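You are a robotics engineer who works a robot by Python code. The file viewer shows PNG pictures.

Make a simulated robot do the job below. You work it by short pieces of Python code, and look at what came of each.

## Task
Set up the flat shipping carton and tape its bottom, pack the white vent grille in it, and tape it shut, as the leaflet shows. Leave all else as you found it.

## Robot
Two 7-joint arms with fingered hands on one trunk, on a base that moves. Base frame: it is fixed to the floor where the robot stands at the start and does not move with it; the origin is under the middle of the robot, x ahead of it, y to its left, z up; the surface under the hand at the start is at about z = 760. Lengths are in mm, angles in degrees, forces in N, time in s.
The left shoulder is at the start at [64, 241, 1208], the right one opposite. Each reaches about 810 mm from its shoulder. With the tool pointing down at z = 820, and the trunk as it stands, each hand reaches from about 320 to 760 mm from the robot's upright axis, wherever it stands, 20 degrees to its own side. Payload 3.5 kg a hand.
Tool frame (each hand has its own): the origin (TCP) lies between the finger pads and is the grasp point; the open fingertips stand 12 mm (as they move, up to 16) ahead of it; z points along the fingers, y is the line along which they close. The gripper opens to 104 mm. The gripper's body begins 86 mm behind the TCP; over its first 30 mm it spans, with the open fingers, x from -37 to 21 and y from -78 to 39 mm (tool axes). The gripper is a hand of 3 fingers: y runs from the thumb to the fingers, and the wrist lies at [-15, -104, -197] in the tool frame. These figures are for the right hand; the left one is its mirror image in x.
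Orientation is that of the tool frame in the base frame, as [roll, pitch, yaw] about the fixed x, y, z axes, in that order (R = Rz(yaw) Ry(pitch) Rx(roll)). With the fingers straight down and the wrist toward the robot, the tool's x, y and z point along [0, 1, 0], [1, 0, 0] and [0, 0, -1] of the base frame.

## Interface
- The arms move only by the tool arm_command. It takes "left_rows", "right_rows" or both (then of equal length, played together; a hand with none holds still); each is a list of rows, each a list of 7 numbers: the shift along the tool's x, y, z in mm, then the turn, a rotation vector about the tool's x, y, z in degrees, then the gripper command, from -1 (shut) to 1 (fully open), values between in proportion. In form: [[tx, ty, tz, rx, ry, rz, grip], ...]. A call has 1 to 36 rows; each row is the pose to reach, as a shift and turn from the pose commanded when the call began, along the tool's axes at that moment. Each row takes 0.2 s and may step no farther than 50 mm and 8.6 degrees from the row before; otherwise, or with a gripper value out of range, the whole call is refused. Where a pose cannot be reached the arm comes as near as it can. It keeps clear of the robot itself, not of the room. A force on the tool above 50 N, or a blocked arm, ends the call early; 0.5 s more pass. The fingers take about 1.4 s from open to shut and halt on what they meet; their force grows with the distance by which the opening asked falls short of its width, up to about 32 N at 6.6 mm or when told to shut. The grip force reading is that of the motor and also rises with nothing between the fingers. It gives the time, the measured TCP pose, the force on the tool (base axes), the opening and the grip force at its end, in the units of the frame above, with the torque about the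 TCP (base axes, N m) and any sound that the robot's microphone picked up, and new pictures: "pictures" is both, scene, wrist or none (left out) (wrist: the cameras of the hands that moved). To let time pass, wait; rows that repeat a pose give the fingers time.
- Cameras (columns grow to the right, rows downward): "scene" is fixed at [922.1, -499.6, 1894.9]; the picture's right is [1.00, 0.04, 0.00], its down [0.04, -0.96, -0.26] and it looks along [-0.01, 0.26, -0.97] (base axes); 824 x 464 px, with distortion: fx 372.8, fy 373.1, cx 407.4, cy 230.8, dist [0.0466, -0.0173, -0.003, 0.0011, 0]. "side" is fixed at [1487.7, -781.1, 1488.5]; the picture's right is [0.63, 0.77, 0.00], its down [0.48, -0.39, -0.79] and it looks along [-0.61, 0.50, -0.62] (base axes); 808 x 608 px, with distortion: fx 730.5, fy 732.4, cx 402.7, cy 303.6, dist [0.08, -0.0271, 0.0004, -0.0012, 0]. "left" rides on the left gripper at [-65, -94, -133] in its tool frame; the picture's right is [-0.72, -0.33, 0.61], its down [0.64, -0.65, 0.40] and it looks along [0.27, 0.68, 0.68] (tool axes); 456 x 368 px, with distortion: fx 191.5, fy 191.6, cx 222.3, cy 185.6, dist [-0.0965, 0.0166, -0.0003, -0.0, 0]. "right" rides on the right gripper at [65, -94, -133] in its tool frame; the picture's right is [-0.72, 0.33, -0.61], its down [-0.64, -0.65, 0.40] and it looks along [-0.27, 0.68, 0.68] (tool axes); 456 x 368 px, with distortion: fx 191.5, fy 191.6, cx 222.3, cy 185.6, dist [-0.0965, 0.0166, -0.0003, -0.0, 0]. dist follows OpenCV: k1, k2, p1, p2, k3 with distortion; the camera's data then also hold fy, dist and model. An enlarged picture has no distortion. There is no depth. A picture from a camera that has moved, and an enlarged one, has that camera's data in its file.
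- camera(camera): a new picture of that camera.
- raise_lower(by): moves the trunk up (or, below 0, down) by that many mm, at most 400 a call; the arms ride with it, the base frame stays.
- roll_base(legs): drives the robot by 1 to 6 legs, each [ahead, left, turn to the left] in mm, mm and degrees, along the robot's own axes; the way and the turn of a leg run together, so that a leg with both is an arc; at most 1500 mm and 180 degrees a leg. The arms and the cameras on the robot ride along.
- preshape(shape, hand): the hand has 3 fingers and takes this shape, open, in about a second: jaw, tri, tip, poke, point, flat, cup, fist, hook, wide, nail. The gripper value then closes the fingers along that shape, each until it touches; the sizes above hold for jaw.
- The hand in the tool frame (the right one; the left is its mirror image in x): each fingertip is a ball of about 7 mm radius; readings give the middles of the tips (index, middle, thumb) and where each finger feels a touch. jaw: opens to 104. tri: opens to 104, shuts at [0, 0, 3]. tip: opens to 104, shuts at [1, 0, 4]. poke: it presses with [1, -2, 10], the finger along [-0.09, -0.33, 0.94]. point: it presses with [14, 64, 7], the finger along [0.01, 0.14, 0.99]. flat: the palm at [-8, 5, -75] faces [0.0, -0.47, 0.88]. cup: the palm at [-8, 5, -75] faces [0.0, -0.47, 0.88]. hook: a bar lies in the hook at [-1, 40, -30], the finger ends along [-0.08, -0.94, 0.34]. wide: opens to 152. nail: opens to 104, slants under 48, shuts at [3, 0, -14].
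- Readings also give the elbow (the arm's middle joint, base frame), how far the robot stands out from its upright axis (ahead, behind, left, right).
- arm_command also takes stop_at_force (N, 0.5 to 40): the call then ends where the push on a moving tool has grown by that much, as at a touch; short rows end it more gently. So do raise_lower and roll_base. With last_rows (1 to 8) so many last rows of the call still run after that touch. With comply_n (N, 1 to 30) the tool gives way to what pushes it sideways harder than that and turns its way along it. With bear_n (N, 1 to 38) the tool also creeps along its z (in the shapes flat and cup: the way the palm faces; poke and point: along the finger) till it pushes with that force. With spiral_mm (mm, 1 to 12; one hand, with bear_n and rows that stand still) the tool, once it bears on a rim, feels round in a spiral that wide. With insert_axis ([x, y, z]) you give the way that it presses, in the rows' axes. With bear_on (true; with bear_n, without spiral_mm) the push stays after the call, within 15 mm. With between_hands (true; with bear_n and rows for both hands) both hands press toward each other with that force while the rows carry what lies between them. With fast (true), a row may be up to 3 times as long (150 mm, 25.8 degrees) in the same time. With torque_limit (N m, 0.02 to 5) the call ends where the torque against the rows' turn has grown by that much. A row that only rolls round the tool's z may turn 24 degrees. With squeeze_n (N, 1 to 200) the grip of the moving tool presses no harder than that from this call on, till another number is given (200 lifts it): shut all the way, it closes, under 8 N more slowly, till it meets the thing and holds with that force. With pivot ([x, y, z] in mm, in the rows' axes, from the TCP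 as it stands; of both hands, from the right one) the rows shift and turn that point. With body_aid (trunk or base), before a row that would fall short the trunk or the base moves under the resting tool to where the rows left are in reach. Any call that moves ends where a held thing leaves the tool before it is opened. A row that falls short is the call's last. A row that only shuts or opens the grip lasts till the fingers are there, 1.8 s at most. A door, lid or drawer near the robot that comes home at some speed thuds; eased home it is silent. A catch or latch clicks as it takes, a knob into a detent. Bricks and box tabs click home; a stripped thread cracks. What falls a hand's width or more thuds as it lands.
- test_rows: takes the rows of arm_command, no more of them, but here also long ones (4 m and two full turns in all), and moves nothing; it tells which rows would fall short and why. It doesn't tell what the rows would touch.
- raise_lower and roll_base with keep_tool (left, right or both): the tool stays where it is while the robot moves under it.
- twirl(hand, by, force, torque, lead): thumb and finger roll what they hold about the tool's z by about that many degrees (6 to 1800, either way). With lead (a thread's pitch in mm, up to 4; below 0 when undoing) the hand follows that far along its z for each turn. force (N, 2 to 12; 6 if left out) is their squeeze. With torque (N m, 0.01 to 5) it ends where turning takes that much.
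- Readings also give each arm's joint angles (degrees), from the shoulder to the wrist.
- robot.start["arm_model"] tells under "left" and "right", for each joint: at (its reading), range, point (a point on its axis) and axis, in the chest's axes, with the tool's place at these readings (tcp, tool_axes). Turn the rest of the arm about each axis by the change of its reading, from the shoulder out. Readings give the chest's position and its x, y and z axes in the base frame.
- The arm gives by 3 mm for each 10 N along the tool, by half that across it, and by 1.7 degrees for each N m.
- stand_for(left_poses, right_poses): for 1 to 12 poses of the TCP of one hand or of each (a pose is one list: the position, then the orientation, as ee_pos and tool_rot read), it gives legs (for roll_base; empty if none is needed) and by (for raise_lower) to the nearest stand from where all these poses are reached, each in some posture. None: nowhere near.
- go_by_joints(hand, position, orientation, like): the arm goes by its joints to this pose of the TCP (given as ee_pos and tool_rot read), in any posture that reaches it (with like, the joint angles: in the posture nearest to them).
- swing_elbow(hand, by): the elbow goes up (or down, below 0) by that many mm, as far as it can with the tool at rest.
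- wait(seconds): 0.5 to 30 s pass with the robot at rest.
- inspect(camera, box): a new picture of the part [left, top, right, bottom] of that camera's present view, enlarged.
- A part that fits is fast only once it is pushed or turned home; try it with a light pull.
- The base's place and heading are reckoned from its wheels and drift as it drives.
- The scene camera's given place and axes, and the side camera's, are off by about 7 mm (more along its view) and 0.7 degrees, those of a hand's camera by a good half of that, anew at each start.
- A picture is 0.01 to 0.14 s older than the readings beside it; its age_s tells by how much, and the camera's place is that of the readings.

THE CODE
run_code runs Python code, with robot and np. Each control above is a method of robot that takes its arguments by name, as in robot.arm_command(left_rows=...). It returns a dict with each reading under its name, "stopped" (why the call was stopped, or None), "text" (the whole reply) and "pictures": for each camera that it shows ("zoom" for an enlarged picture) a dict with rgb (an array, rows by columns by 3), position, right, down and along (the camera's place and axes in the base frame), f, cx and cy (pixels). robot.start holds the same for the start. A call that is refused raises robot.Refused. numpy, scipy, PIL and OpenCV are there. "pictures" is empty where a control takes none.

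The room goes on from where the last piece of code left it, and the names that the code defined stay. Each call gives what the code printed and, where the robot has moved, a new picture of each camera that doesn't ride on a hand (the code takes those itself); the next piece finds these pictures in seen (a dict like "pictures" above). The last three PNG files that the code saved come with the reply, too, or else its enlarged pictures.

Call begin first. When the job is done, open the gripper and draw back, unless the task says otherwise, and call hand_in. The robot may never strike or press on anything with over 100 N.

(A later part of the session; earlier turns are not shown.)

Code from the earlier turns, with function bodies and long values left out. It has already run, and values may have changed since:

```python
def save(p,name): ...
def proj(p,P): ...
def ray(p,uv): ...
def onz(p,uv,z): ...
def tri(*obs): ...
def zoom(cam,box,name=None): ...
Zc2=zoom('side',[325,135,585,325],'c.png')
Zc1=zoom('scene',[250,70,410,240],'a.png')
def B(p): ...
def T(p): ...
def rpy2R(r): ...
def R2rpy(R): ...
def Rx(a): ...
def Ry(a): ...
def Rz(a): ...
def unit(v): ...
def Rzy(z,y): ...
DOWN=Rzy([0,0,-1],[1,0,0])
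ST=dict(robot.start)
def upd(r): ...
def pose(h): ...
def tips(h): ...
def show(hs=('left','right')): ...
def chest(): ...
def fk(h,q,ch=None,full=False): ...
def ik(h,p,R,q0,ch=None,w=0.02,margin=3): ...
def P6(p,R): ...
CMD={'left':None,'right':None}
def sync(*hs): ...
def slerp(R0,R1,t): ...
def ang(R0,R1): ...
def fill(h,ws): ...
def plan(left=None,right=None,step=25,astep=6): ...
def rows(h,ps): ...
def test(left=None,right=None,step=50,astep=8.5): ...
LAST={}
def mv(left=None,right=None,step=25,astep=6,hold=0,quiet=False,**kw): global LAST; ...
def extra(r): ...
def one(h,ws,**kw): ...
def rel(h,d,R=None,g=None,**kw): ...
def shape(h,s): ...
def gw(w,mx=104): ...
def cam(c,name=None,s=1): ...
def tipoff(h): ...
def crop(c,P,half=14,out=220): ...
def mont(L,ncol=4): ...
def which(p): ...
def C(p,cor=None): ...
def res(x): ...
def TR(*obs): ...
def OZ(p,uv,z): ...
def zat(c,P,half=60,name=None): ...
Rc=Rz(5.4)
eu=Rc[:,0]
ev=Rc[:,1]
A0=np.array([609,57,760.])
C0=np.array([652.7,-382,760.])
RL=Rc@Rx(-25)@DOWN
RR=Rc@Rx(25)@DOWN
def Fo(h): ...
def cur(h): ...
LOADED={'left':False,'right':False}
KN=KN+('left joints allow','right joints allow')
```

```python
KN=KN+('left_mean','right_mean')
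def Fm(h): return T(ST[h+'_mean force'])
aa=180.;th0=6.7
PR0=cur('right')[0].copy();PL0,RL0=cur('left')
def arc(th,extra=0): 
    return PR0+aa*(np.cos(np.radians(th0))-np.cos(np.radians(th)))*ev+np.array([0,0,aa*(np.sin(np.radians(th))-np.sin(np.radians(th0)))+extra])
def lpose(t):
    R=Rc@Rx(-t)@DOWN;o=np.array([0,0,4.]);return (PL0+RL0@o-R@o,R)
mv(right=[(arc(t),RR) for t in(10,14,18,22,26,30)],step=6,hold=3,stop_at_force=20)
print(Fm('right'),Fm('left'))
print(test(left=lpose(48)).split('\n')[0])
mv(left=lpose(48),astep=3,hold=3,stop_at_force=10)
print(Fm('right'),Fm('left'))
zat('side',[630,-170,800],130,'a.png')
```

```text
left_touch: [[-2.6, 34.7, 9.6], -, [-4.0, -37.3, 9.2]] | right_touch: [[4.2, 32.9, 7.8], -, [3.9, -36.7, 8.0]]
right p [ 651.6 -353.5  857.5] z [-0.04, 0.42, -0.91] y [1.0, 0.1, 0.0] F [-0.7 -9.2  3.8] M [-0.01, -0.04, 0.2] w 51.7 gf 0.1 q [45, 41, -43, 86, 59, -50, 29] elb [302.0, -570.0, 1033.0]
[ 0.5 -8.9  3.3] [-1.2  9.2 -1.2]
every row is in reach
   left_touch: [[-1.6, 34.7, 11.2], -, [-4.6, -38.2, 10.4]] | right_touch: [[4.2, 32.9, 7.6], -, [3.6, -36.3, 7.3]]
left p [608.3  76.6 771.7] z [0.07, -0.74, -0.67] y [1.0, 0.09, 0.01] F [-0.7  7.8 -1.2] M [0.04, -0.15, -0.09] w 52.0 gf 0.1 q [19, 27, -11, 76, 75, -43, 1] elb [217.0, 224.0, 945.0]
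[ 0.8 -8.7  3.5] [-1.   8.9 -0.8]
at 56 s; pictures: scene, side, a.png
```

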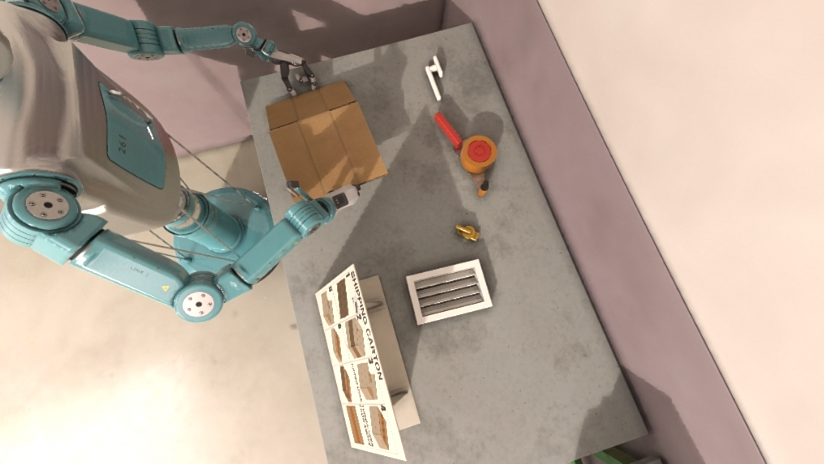

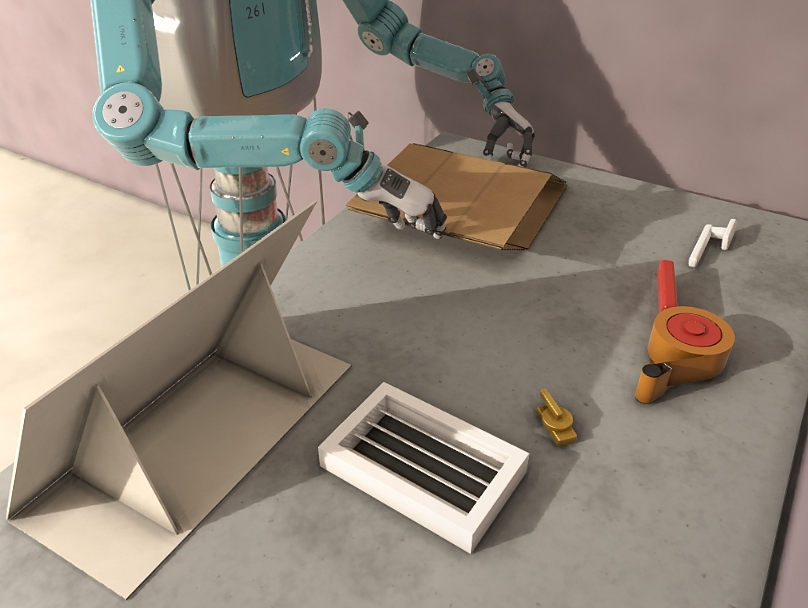

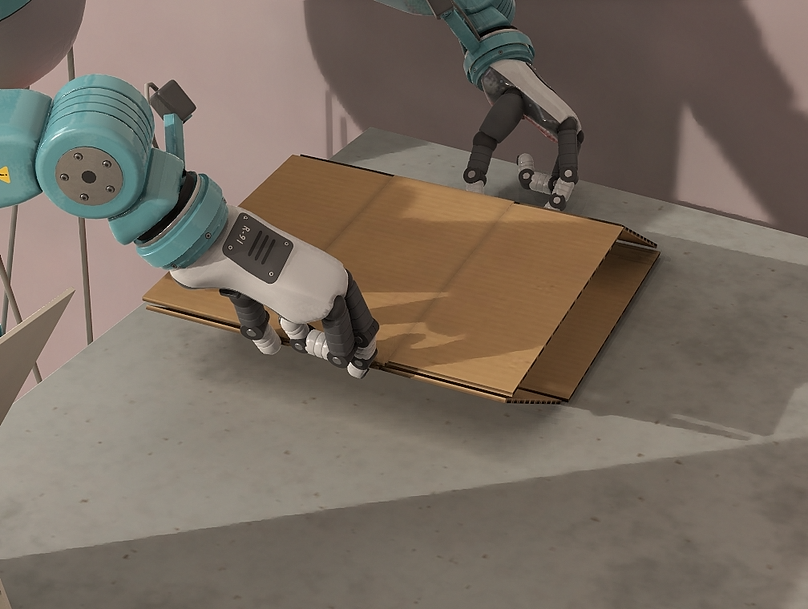

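```python
for seg,ex in(((35,40,45,50,55),2),((60,65,70,75),3),((80,85,90),4)):
    mv(right=[(arc(t,ex),RR) for t in seg],step=8,hold=3,stop_at_force=12)
    print(Fm('right'),Fm('left'))
    if LAST['stopped']:break
zat('side',[630,-120,850],150,'a.png')
```

```text
left_touch: [[-2.6, 34.7, 10.6], -, [-2.0, -35.8, 9.6]] | right_touch: [[7.0, 36.5, -5.1], -, -]
right p [ 644.6 -297.4  915.8] z [-0.04, 0.42, -0.91] y [1.0, 0.09, 0.0] F [-0.3 -1.7 -0.4] M [0.01, 0.02, -0.05] w 52.2 gf 0.1 q [50, 38, -43, 96, 52, -60, 42] elb [319.0, -553.0, 1036.0]
[ 0.3 -1.7  0.2] [-0.1  1.7 -1.1]
   left_touch: [[-3.9, 36.0, 10.2], -, [-4.6, -38.0, 9.6]] | right_touch: [-, -, [7.2, -33.6, 4.9]]
right p [ 638.9 -241.1  943.4] z [-0.04, 0.42, -0.91] y [1.0, 0.1, -0.0] F [-0.6 -1.   0.6] M [0.03, 0.08, 0.07] w 52.1 gf 0.0 q [54, 32, -46, 98, 46, -66, 50] elb [345.0, -525.0, 1040.0]
[ 0.1 -1.6  0.5] [ 0.2  1.7 -1.1]
   left_touch: [[-2.7, 35.5, 11.4], -, [1.3, -35.6, 10.3]] | right_touch: [-, -, [4.6, -38.6, 12.2]]
right p [ 635.8 -195.   950.9] z [-0.04, 0.42, -0.91] y [1.0, 0.1, -0.0] F [-0.3 -2.3 -0.2] M [-0.0, 0.02, 0.04] w 52.8 gf 0.1 q [56, 25, -49, 98, 41, -70, 55] elb [361.0, -495.0, 1038.0]
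[-0.3 -1.3  0.2] [ 0.1  0.9 -1.1]
at 67 s; pictures: scene, side, a.png
```

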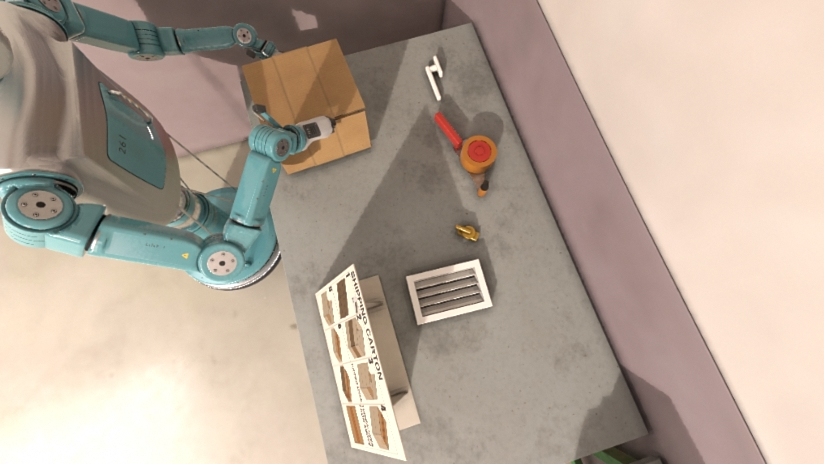

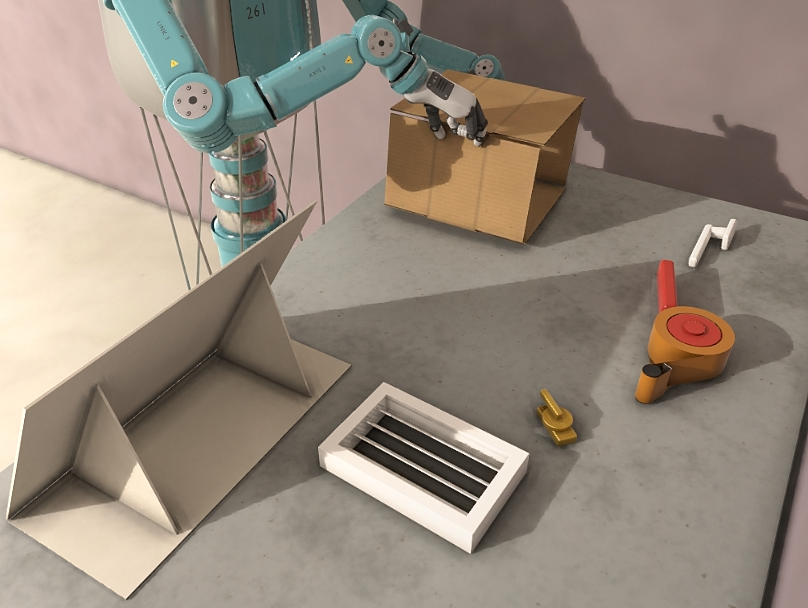

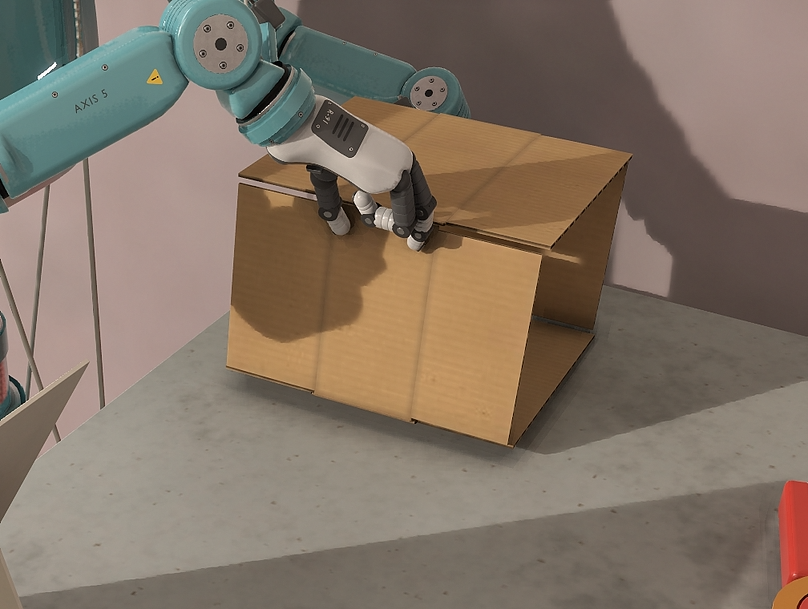

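```python
def onplane(p,uv,n,d):
    o,v=ray(C(p),uv);return o+v*(d-o@n)/(v@n)
Z=zat('side',[630,-120,850],150)
ufar=eu@np.array([747,66,760.])
def quad(Z,px):
    P=[onplane(Z,uv,eu,ufar) for uv in px]
    for p in P: print(p)
    A,Bb,Cc,D=P
    print('len',[round(np.linalg.norm(x),1) for x in (Bb-A,Cc-Bb,D-Cc,A-D)],'theta',np.degrees(np.arccos(unit(Bb-A)@unit(D-A))),'tilt',np.degrees(np.arcsin(unit(D-A)[2])))
quad(Z,[(594,333),(632,157),(550,249),(513,446)])
sync('right');LOADED['right']=False
rel('right',[0,0,-14],step=3,hold=3,stop_at_force=6);print(Fm('right'))
Z1=zat('side',[630,-120,850],150,'a.png')
rel('right',-40*ev+[0,0,-5],step=5,hold=3);print(Fm('right'))
Z2=zat('side',[630,-120,850],150,'b.png')
```

```text
[744.5  92.1 750.6]
[740.1 138.8 920.2]
[ 765.9 -134.3  943. ]
[ 769.6 -173.1  770.8]
len [np.float64(176.0), np.float64(275.3), np.float64(176.6), np.float64(267.1)] theta 101.1462280948792 tilt 4.33245456212649
   left_touch: [[-3.4, 36.3, 11.5], -, [0.9, -37.6, 10.6]] | right_touch: [[3.0, 35.5, 11.5], -, [5.1, -37.0, 11.1]]
right p [ 634.5 -194.1  937.9] z [-0.04, 0.42, -0.91] y [1.0, 0.09, -0.0] F [-0.2 -1.1 -0.6] M [0.02, 0.02, 0.0] w 51.1 gf 0.0 q [55, 25, -49, 98, 40, -68, 55] elb [354.0, -496.0, 1030.0]
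[ 0.  -1.2  0.2]
   right_touch: [-, -, [7.4, -33.7, 4.9]]
right p [ 637.8 -235.1  932.1] z [-0.04, 0.42, -0.91] y [1.0, 0.1, 0.0] F [ 0.  -0.5  0.1] M [0.02, 0.02, -0.02] w 52.1 gf 0.1 q [53, 30, -47, 98, 44, -66, 50] elb [342.0, -523.0, 1034.0]
[ 0.8 -0.7  0.3]
at 72 s; pictures: scene, side, a.png, b.png
```

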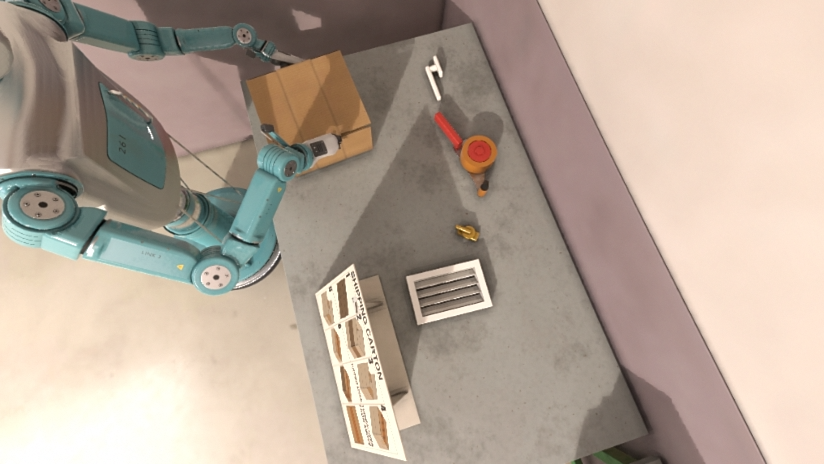

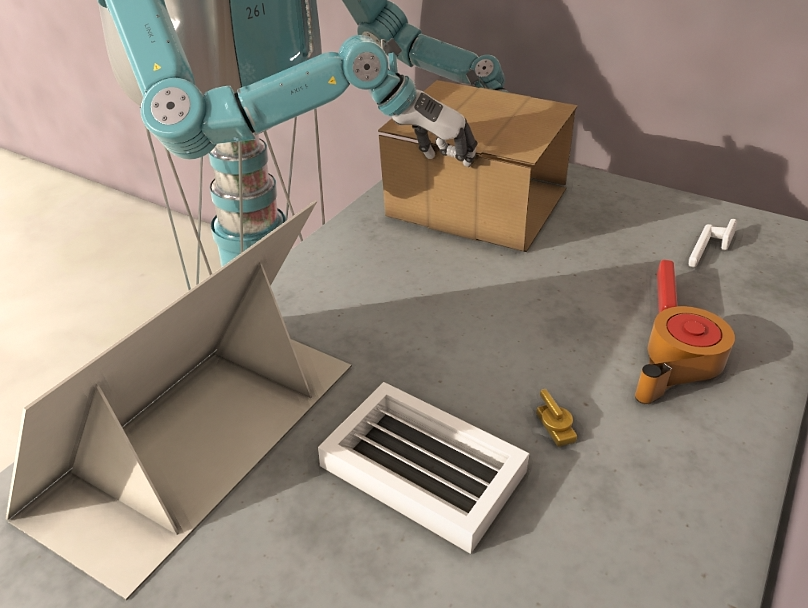

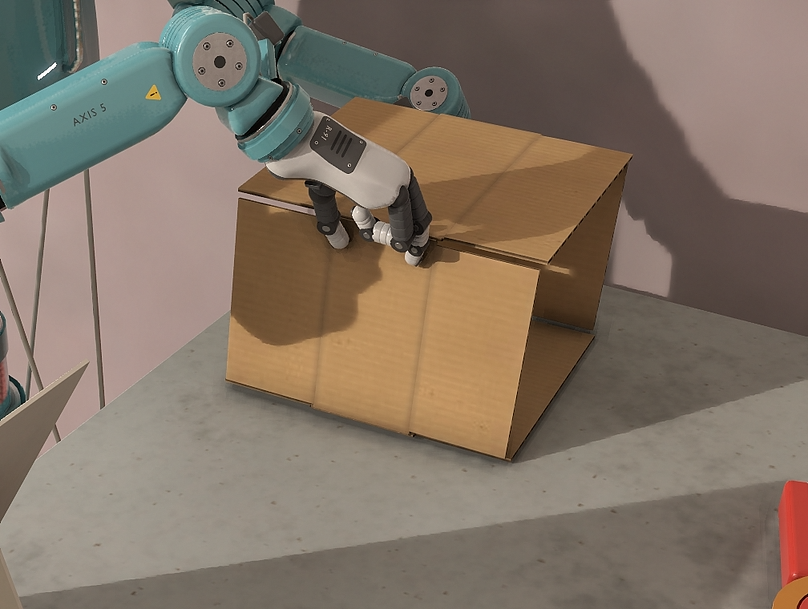

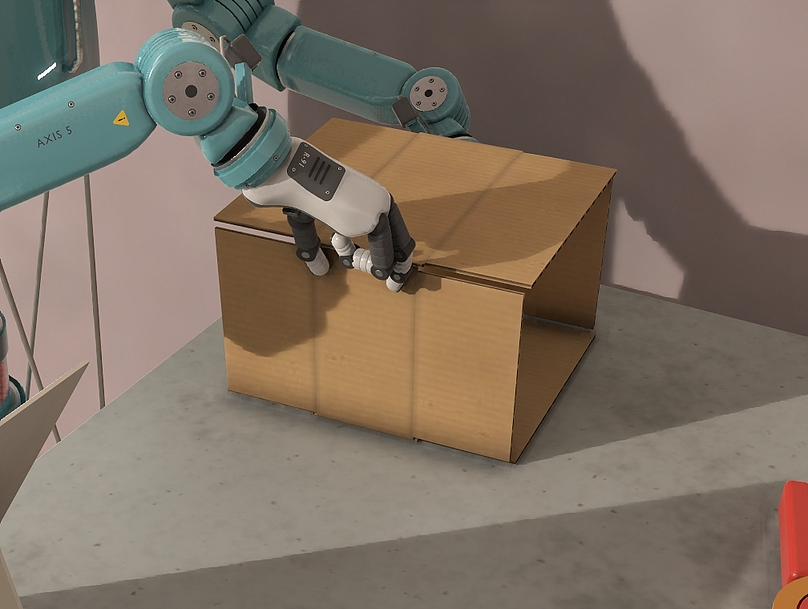

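```python
rel('right',-65*ev+[0,0,-12],step=6,hold=3);print(Fm('right'))
def both(P,hs=70,hd=150):
    global Za,Zb
    Za=zat('scene',P,hs,'a.png');Zb=zat('side',P,hd,'b.png')
both([630,-120,850])
```

```text
right p [ 645.  -298.7  921.3] z [-0.04, 0.42, -0.91] y [1.0, 0.1, 0.0] F [-0.5 -0.6 -0.1] M [-0.0, -0.01, 0.01] w 52.0 gf 0.0 q [51, 38, -44, 96, 53, -60, 42] elb [319.0, -563.0, 1042.0]
[-0.1 -0.1 -0.1]
at 75 s; pictures: scene, side, a.png, b.png
```

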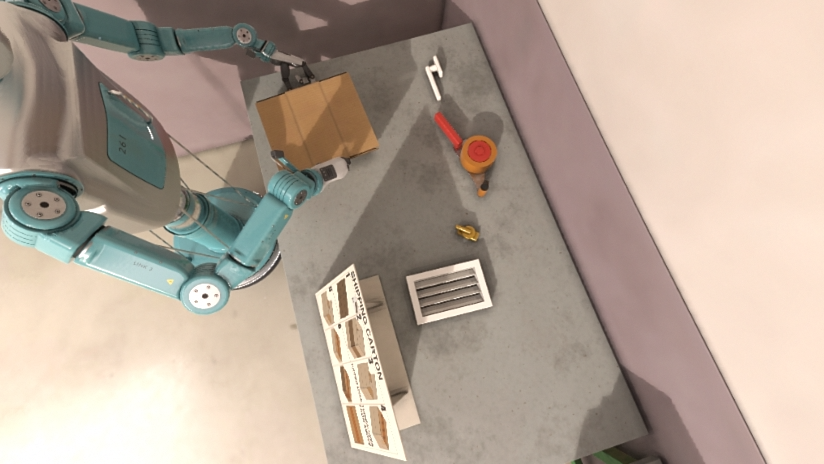

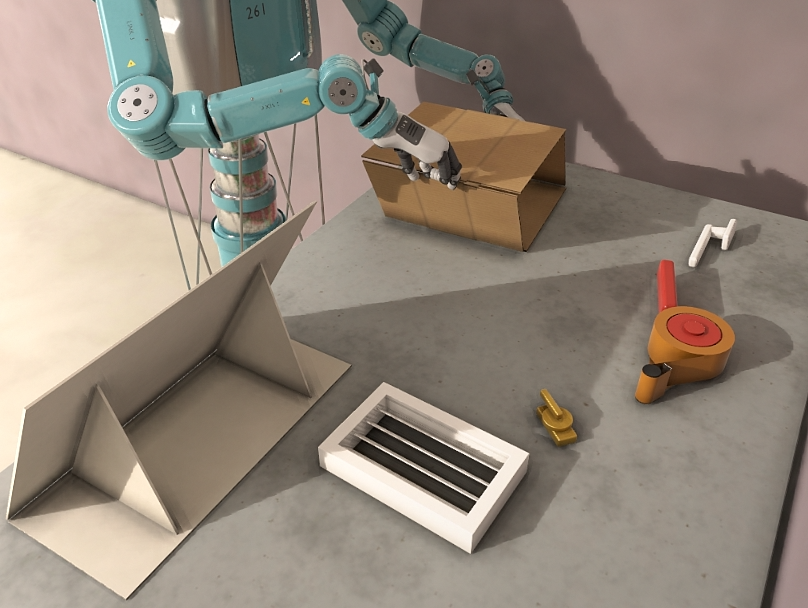

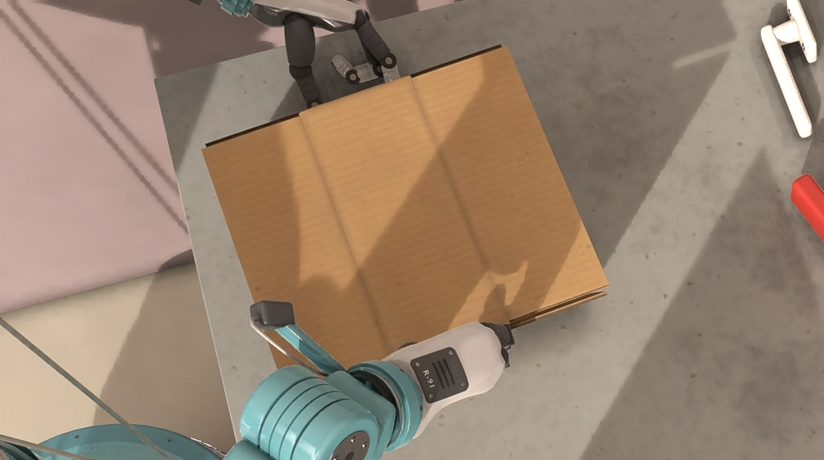

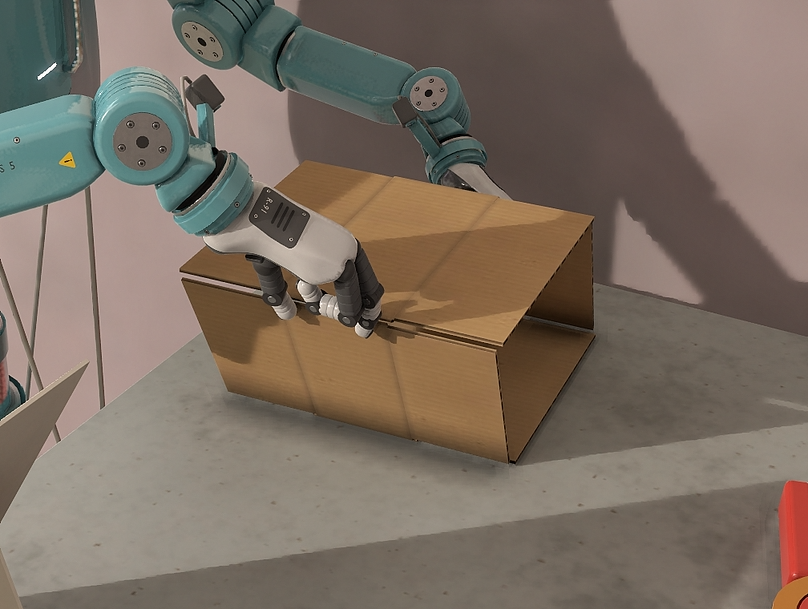

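```python
Bf=TR((Za,(505,46)),(Zb,(594,216)));Cf=TR((Za,(608,285)),(Zb,(502,344)));Bn=TR((Za,(202,149)),(Zb,(303,160)))
print(Bf,Cf,Bn, np.linalg.norm(Bf[0]-Cf[0]),np.linalg.norm(Bf[0]-Bn[0]))
Af=OZ(Zb,(595,335),762);Df=OZ(Zb,(515,463),761);Dn=OZ(Zb,(229,392),763);print(Af,Df,Dn)
e2=unit(Bf[0]-Cf[0]);print(e2,np.degrees(np.arccos(-unit(Bf[0]-Af)@e2)),np.linalg.norm(Bf[0]-Af))
print(tips('right'),tips('left'))
```

```text
(array([759.9, -13.8, 923.4]), [0.5, 0.5]) (array([ 784.8, -269.1,  923.9]), [0.2, 0.2]) (array([478.3, -43.9, 924.9]), [1.2, 1.2]) 256.5144565861397 283.1967208636213
[753.1  68.5 762. ] [ 777.  -182.9  761. ] [ 500.3 -216.7  763. ]
[-0.1  1.  -0. ] 62.77836664488507 181.3403125568074
[[ 677.7 -294.5  917.5]
 [ 644.2 -327.   959.6]
 [ 611.4 -300.7  919.1]] [[641.3  71.8 768.8]
 [601.  113.2 796.9]
 [575.3  66.2 769.9]]
at 75 s; pictures: none, as the robot has not moved
```

```python
print(test(left=lpose(70)).split('\n')[0])
lp=lpose(70);mv(left=(lp[0]+[0,0,1],lp[1]),astep=4,stop_at_force=8)
D0=np.array([643,-202,761.])
def arc2(th,s=172):
    t=np.radians(th);tip=D0+s*(-np.cos(t)*ev+[0,0,np.sin(t)])+9*(-np.sin(t)*ev-[0,0,np.cos(t)])
    return (tip-RR@[0,0,3.5],RR)
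if not LAST['stopped']:
  for seg in((62,70,78,86,94,100),(106,112)):
    mv(right=[arc2(t) for t in seg],step=9,hold=3,stop_at_force=8)
    print(Fm('right'),Fm('left'))
    if LAST['stopped']:break
both([630,-60,850],80)
```

```text
every row is in reach
left p [609.1  72.5 771.6] z [0.09, -0.94, -0.34] y [1.0, 0.09, 0.0] F [-0.4  0.   0.4] M [-0.01, 0.0, -0.02] w 52.3 gf 0.0 q [23, 19, 0, 53, 102, -55, -24] elb [241.0, 188.0, 941.0]
   left_touch: [[-3.1, 36.2, 12.2], -, -] | right_touch: [-, -, [3.6, -37.8, 10.7]]
right p [ 640.5 -182.2  933.9] z [-0.04, 0.42, -0.91] y [1.0, 0.1, 0.0] F [-0.  -1.3 -0.3] M [0.02, 0.03, 0.0] w 52.1 gf 0.0 q [55, 23, -50, 95, 39, -67, 54] elb [359.0, -484.0, 1030.0]
[-0.1 -0.7  0. ] [-0.4  1.   0.2]
   left_touch: [-, -, [-4.4, -37.0, 11.9]] | right_touch: [-, -, [3.1, -37.5, 11.6]]
right p [ 638.2 -149.1  926.2] z [-0.04, 0.42, -0.91] y [1.0, 0.1, 0.0] F [-0.   0.2 -0.3] M [0.01, 0.03, 0.03] w 52.0 gf 0.1 q [55, 18, -52, 92, 35, -68, 57] elb [365.0, -456.0, 1021.0]
[-0.1 -0.7  0.2] [-0.1  1.1 -1.2]
at 85 s; pictures: scene, side, a.png, b.png
```

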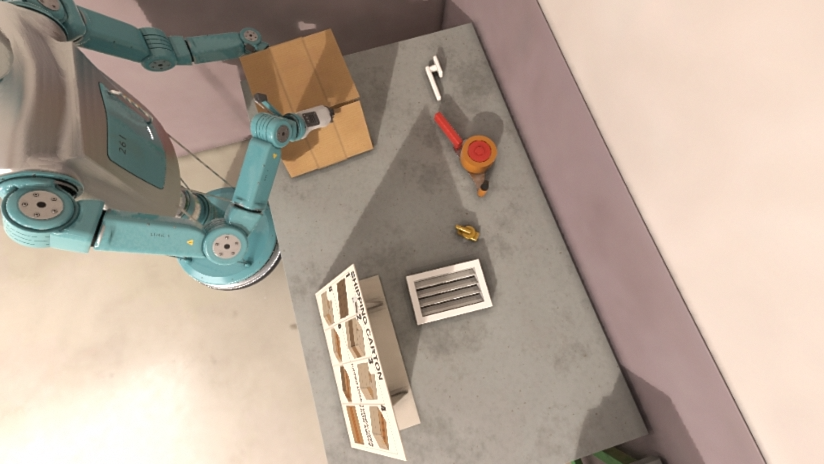

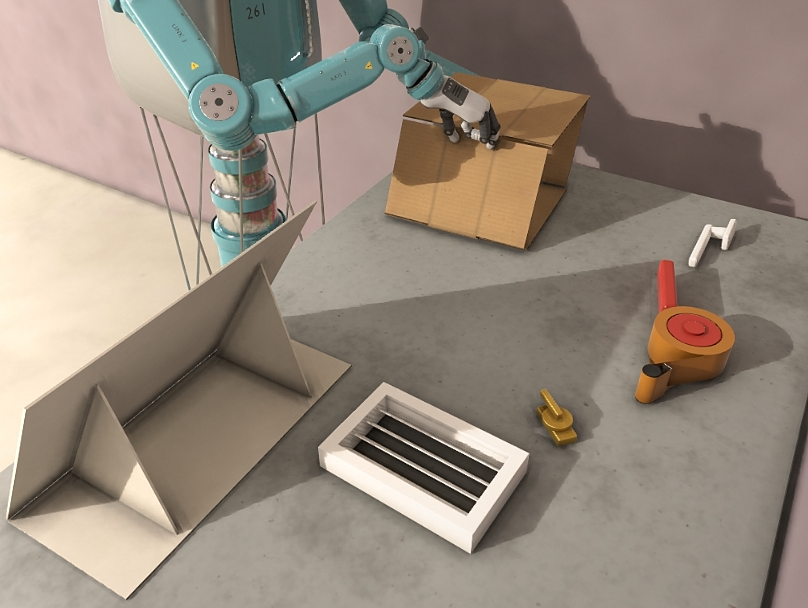

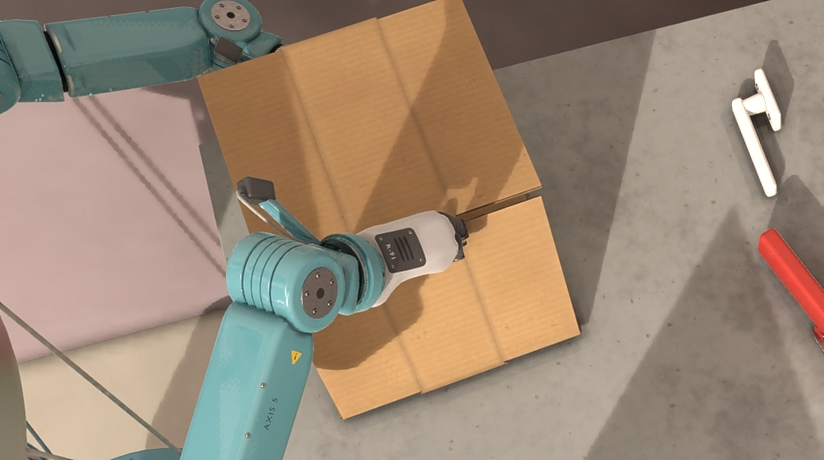

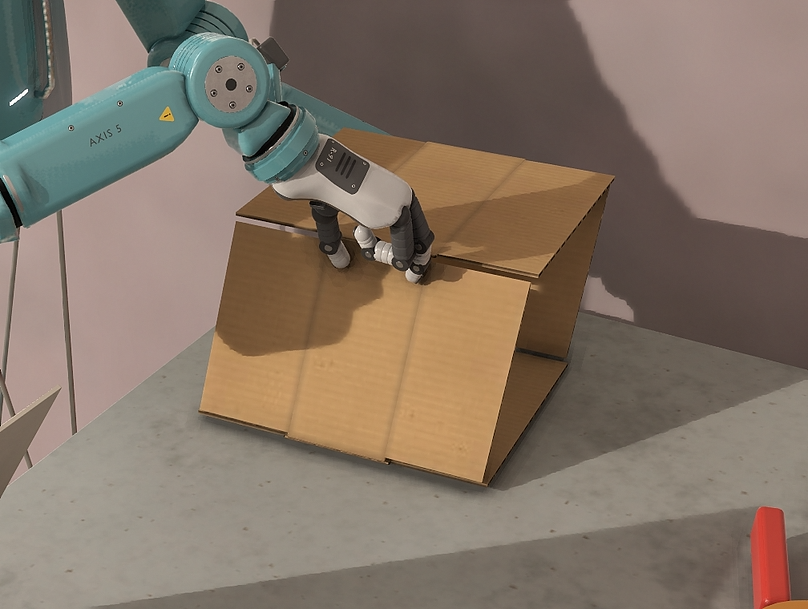

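```python
mv(right=[arc2(t,171) for t in(116,120)],step=6,hold=4,stop_at_force=6);print(Fm('right'),Fm('left'))
mv(right=[arc2(t) for t in(112,104,96,88,80,72)],step=12,hold=2)
both([630,-60,850],80)
```

```text
left_touch: [-, -, [-2.6, -38.1, 11.5]] | right_touch: [-, -, [3.6, -38.5, 11.2]]
right p [ 636.  -125.3  917.6] z [-0.04, 0.41, -0.91] y [1.0, 0.09, -0.0] F [-0.1 -0.2  0.5] M [0.01, 0.01, 0.0] w 52.2 gf 0.2 q [56, 15, -54, 90, 32, -67, 59] elb [372.0, -442.0, 1024.0]
[ 0.3 -0.9  0.2] [-0.2  1.1 -1.2]
right p [ 650.5 -265.4  925. ] z [-0.04, 0.42, -0.91] y [1.0, 0.09, 0.0] F [-0.1  1.1  0.2] M [-0.0, -0.03, -0.02] w 52.1 gf 0.1 q [53, 34, -46, 95, 48, -62, 46] elb [335.0, -534.0, 1035.0]
at 91 s; pictures: scene, side, a.png, b.png
```

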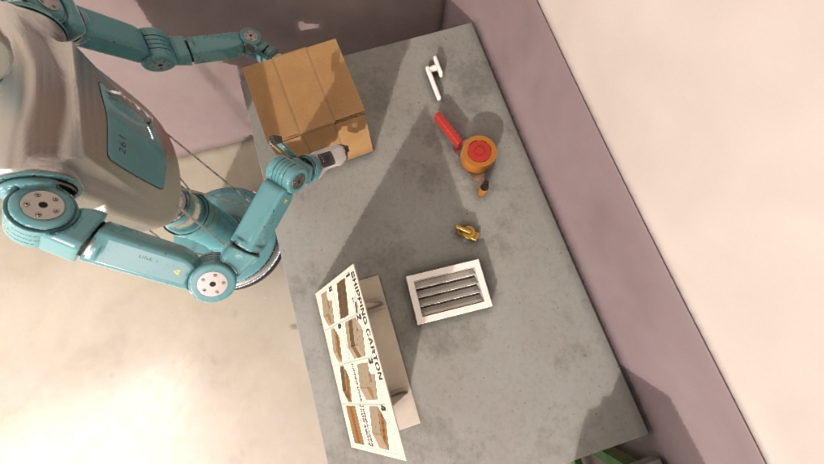

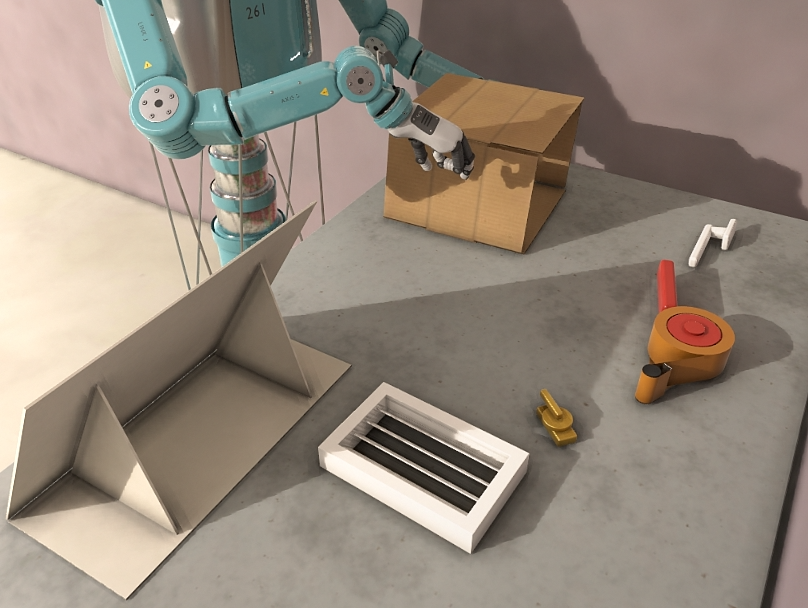

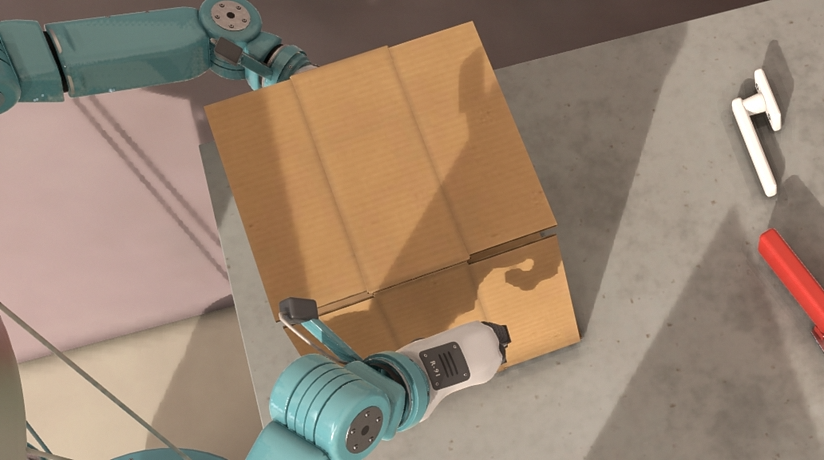

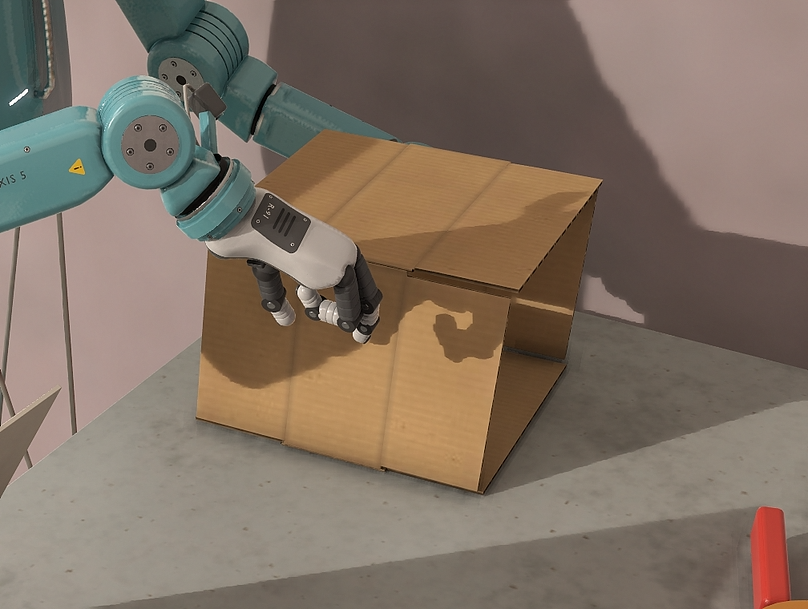

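```python
Bf=TR((Za,(472,22)),(Zb,(602,180)));Cf=TR((Za,(556,224)),(Zb,(519,289)));Bn=TR((Za,(206,105)),(Zb,(325,129)));Df=TR((Za,(580,339)),(Zb,(481,491)))
print(Bf,Cf,Bn,Df, np.linalg.norm(Bf[0]-Cf[0]),np.linalg.norm(Bf[0]-Bn[0]))
Af=OZ(Zb,(567,366),762);print(Af,OZ(Zb,(483,493),761))
e2=unit(Bf[0]-Cf[0]);print(e2,np.degrees(np.arccos(-unit(Bf[0]-Af)@e2)),np.linalg.norm(Bf[0]-Af))
print('hinges',TR((Za,(388,47)),(Zb,(511,161))),TR((Za,(291,77)),(Zb,(409,143))),TR((Za,(469,258)),(Zb,(414,269))))
```

```text
(array([752. ,  90.5, 942.6]), [0.2, 0.2]) (array([ 774.2, -162.4,  944. ]), [0.6, 0.6]) (array([471.3,  66.7, 943.4]), [0.8, 0.8]) (array([ 774.9, -195. ,  764.8]), [1.1, 1.1]) 253.87065917073218 281.7341395413871
[756.8  58.9 762. ] [ 776.5 -190.5  761. ]
[-0.1  1.  -0. ] 99.71647969796136 183.4563977838368
hinges (array([662.7,  83.5, 944.4]), [0.7, 0.7]) (array([559.9,  75. , 944.3]), [0.4, 0.4]) (array([ 684.5, -173.9,  943.5]), [1.3, 1.3])
at 91 s; pictures: none, as the robot has not moved
```

```python
LOADED['left']=False;sync()
Rc=Rz(5.0);eu=Rc[:,0];ev=Rc[:,1]
RL2=Rc@Rx(-35)@DOWN;RR2=Rc@Rx(62)@DOWN
A1=np.array([616,49,761.]);D1=np.array([638,-207,761.])
def arcL(th,s=172):
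    t=np.radians(th);tip=A1+s*(-np.cos(t)*ev+[0,0,np.sin(t)])+10*(np.sin(t)*ev+[0,0,np.cos(t)])
    return (tip-RL2@[0,0,3.5],RL2)
wl=[(pose('left')[0]+45*ev+[0,0,30],Rc@Rx(-55)@DOWN),arcL(110)]
wr=[(D1-45*ev+[0,0,70],RR2),(D1-20*ev+[0,0,14],RR2)]
print(test(left=wl,right=wr).split('\n')[0])
mv(left=wl,right=wr)
rel('right',7*ev,step=2,stop_at_force=2)
both([630,-60,850],80)
```

```text
every row is in reach
left p [610.7 119.2 923.1] z [0.05, -0.57, -0.82] y [1.0, 0.09, 0.0] F [0.4 0.1 0.1] M [-0.03, 0.02, -0.03] w 51.8 gf 0.0 q [26, 44, -13, 102, 61, -60, 34] elb [235.0, 298.0, 1007.0]
right p [ 639.7 -225.5  774.9] z [-0.07, 0.88, -0.47] y [1.0, 0.09, 0.0] F [-0.1 -0.3 -0.1] M [0.01, 0.02, 0.03] w 52.1 gf 0.1 q [35, 15, -28, 51, 103, -41, -19] elb [294.0, -453.0, 959.0]
   right_touch: [[2.5, 35.4, 11.8], -, [4.5, -38.3, 11.2]]
right p [ 637.6 -217.8  774.1] z [-0.07, 0.88, -0.47] y [1.0, 0.09, 0.0] F [ 0.8 -0.2  0.6] M [0.01, -0.03, -0.05] w 52.1 gf 0.0 q [35, 15, -28, 52, 102, -40, -18] elb [293.0, -449.0, 956.0]
at 95 s; pictures: scene, side, a.png, b.png
```

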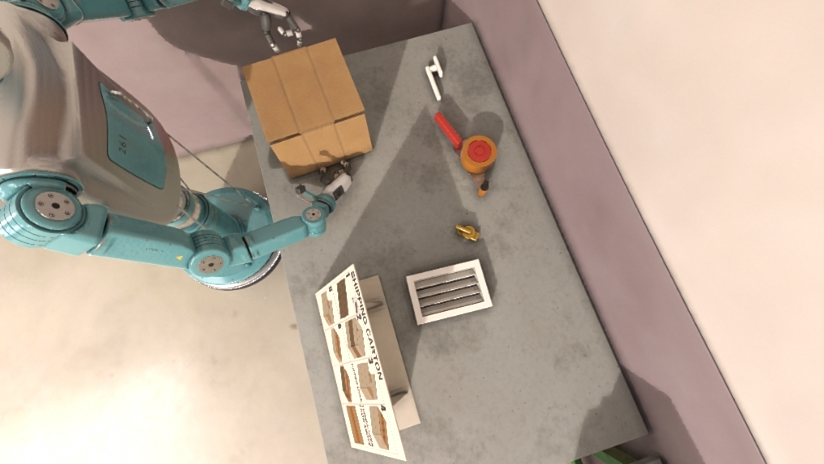

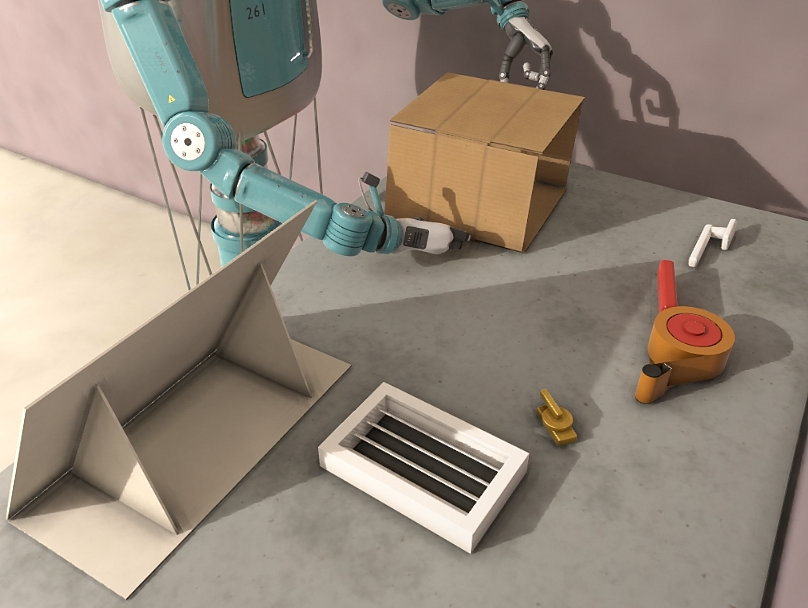

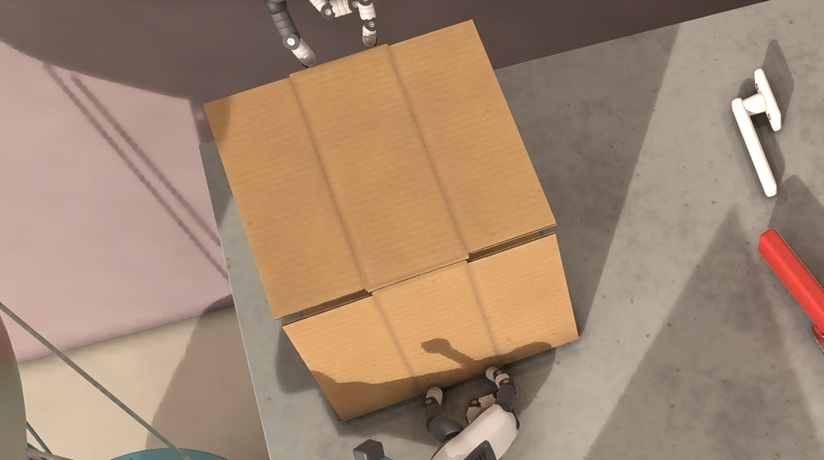

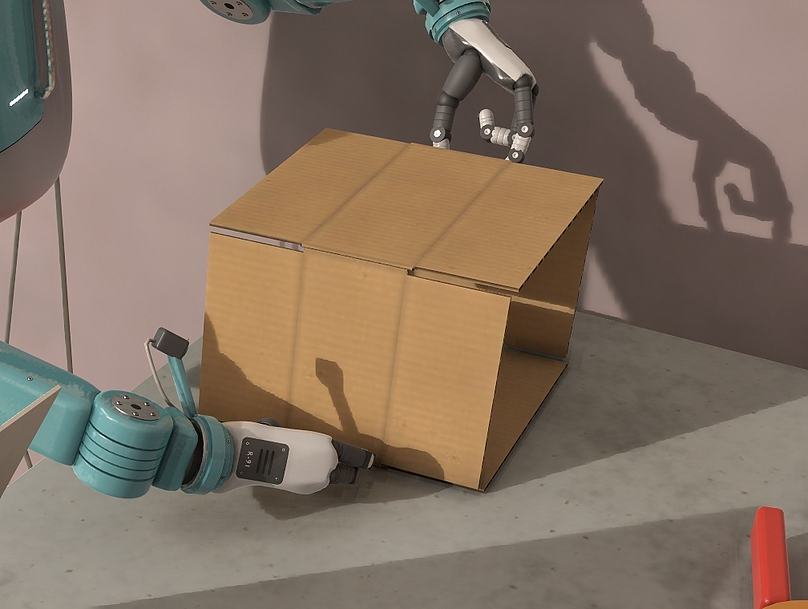

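```python
mv(left=[arcL(t) for t in(102,94,86,78,70)],step=9,hold=3,stop_at_force=5);print(Fm('left'))
Zq=zat('side',[630,-60,850],150,'c.png')
mv(left=[arcL(t) for t in(78,86,94,102,110)],step=12,hold=3)
both([630,-60,850],80)
```

```text
left_touch: [-, -, [-4.1, -38.0, 12.0]] | right_touch: [-, -, [3.4, -38.5, 12.1]]
left p [620.4   1.3 928.4] z [0.05, -0.57, -0.82] y [1.0, 0.09, 0.0] F [-0.1  1.1 -0.4] M [0.03, -0.02, -0.04] w 52.1 gf 0.1 q [33, 31, -24, 107, 42, -66, 49] elb [272.0, 238.0, 980.0]
[-0.   0.5  0.2]
left p [609.8 120.  921.8] z [0.05, -0.57, -0.82] y [1.0, 0.09, 0.0] F [ 0.3 -0.2 -0.8] M [0.01, 0.04, 0.0] w 52.3 gf 0.1 q [26, 44, -13, 102, 60, -60, 34] elb [230.0, 298.0, 1005.0]
at 105 s; pictures: scene, side, c.png, a.png, b.png
```

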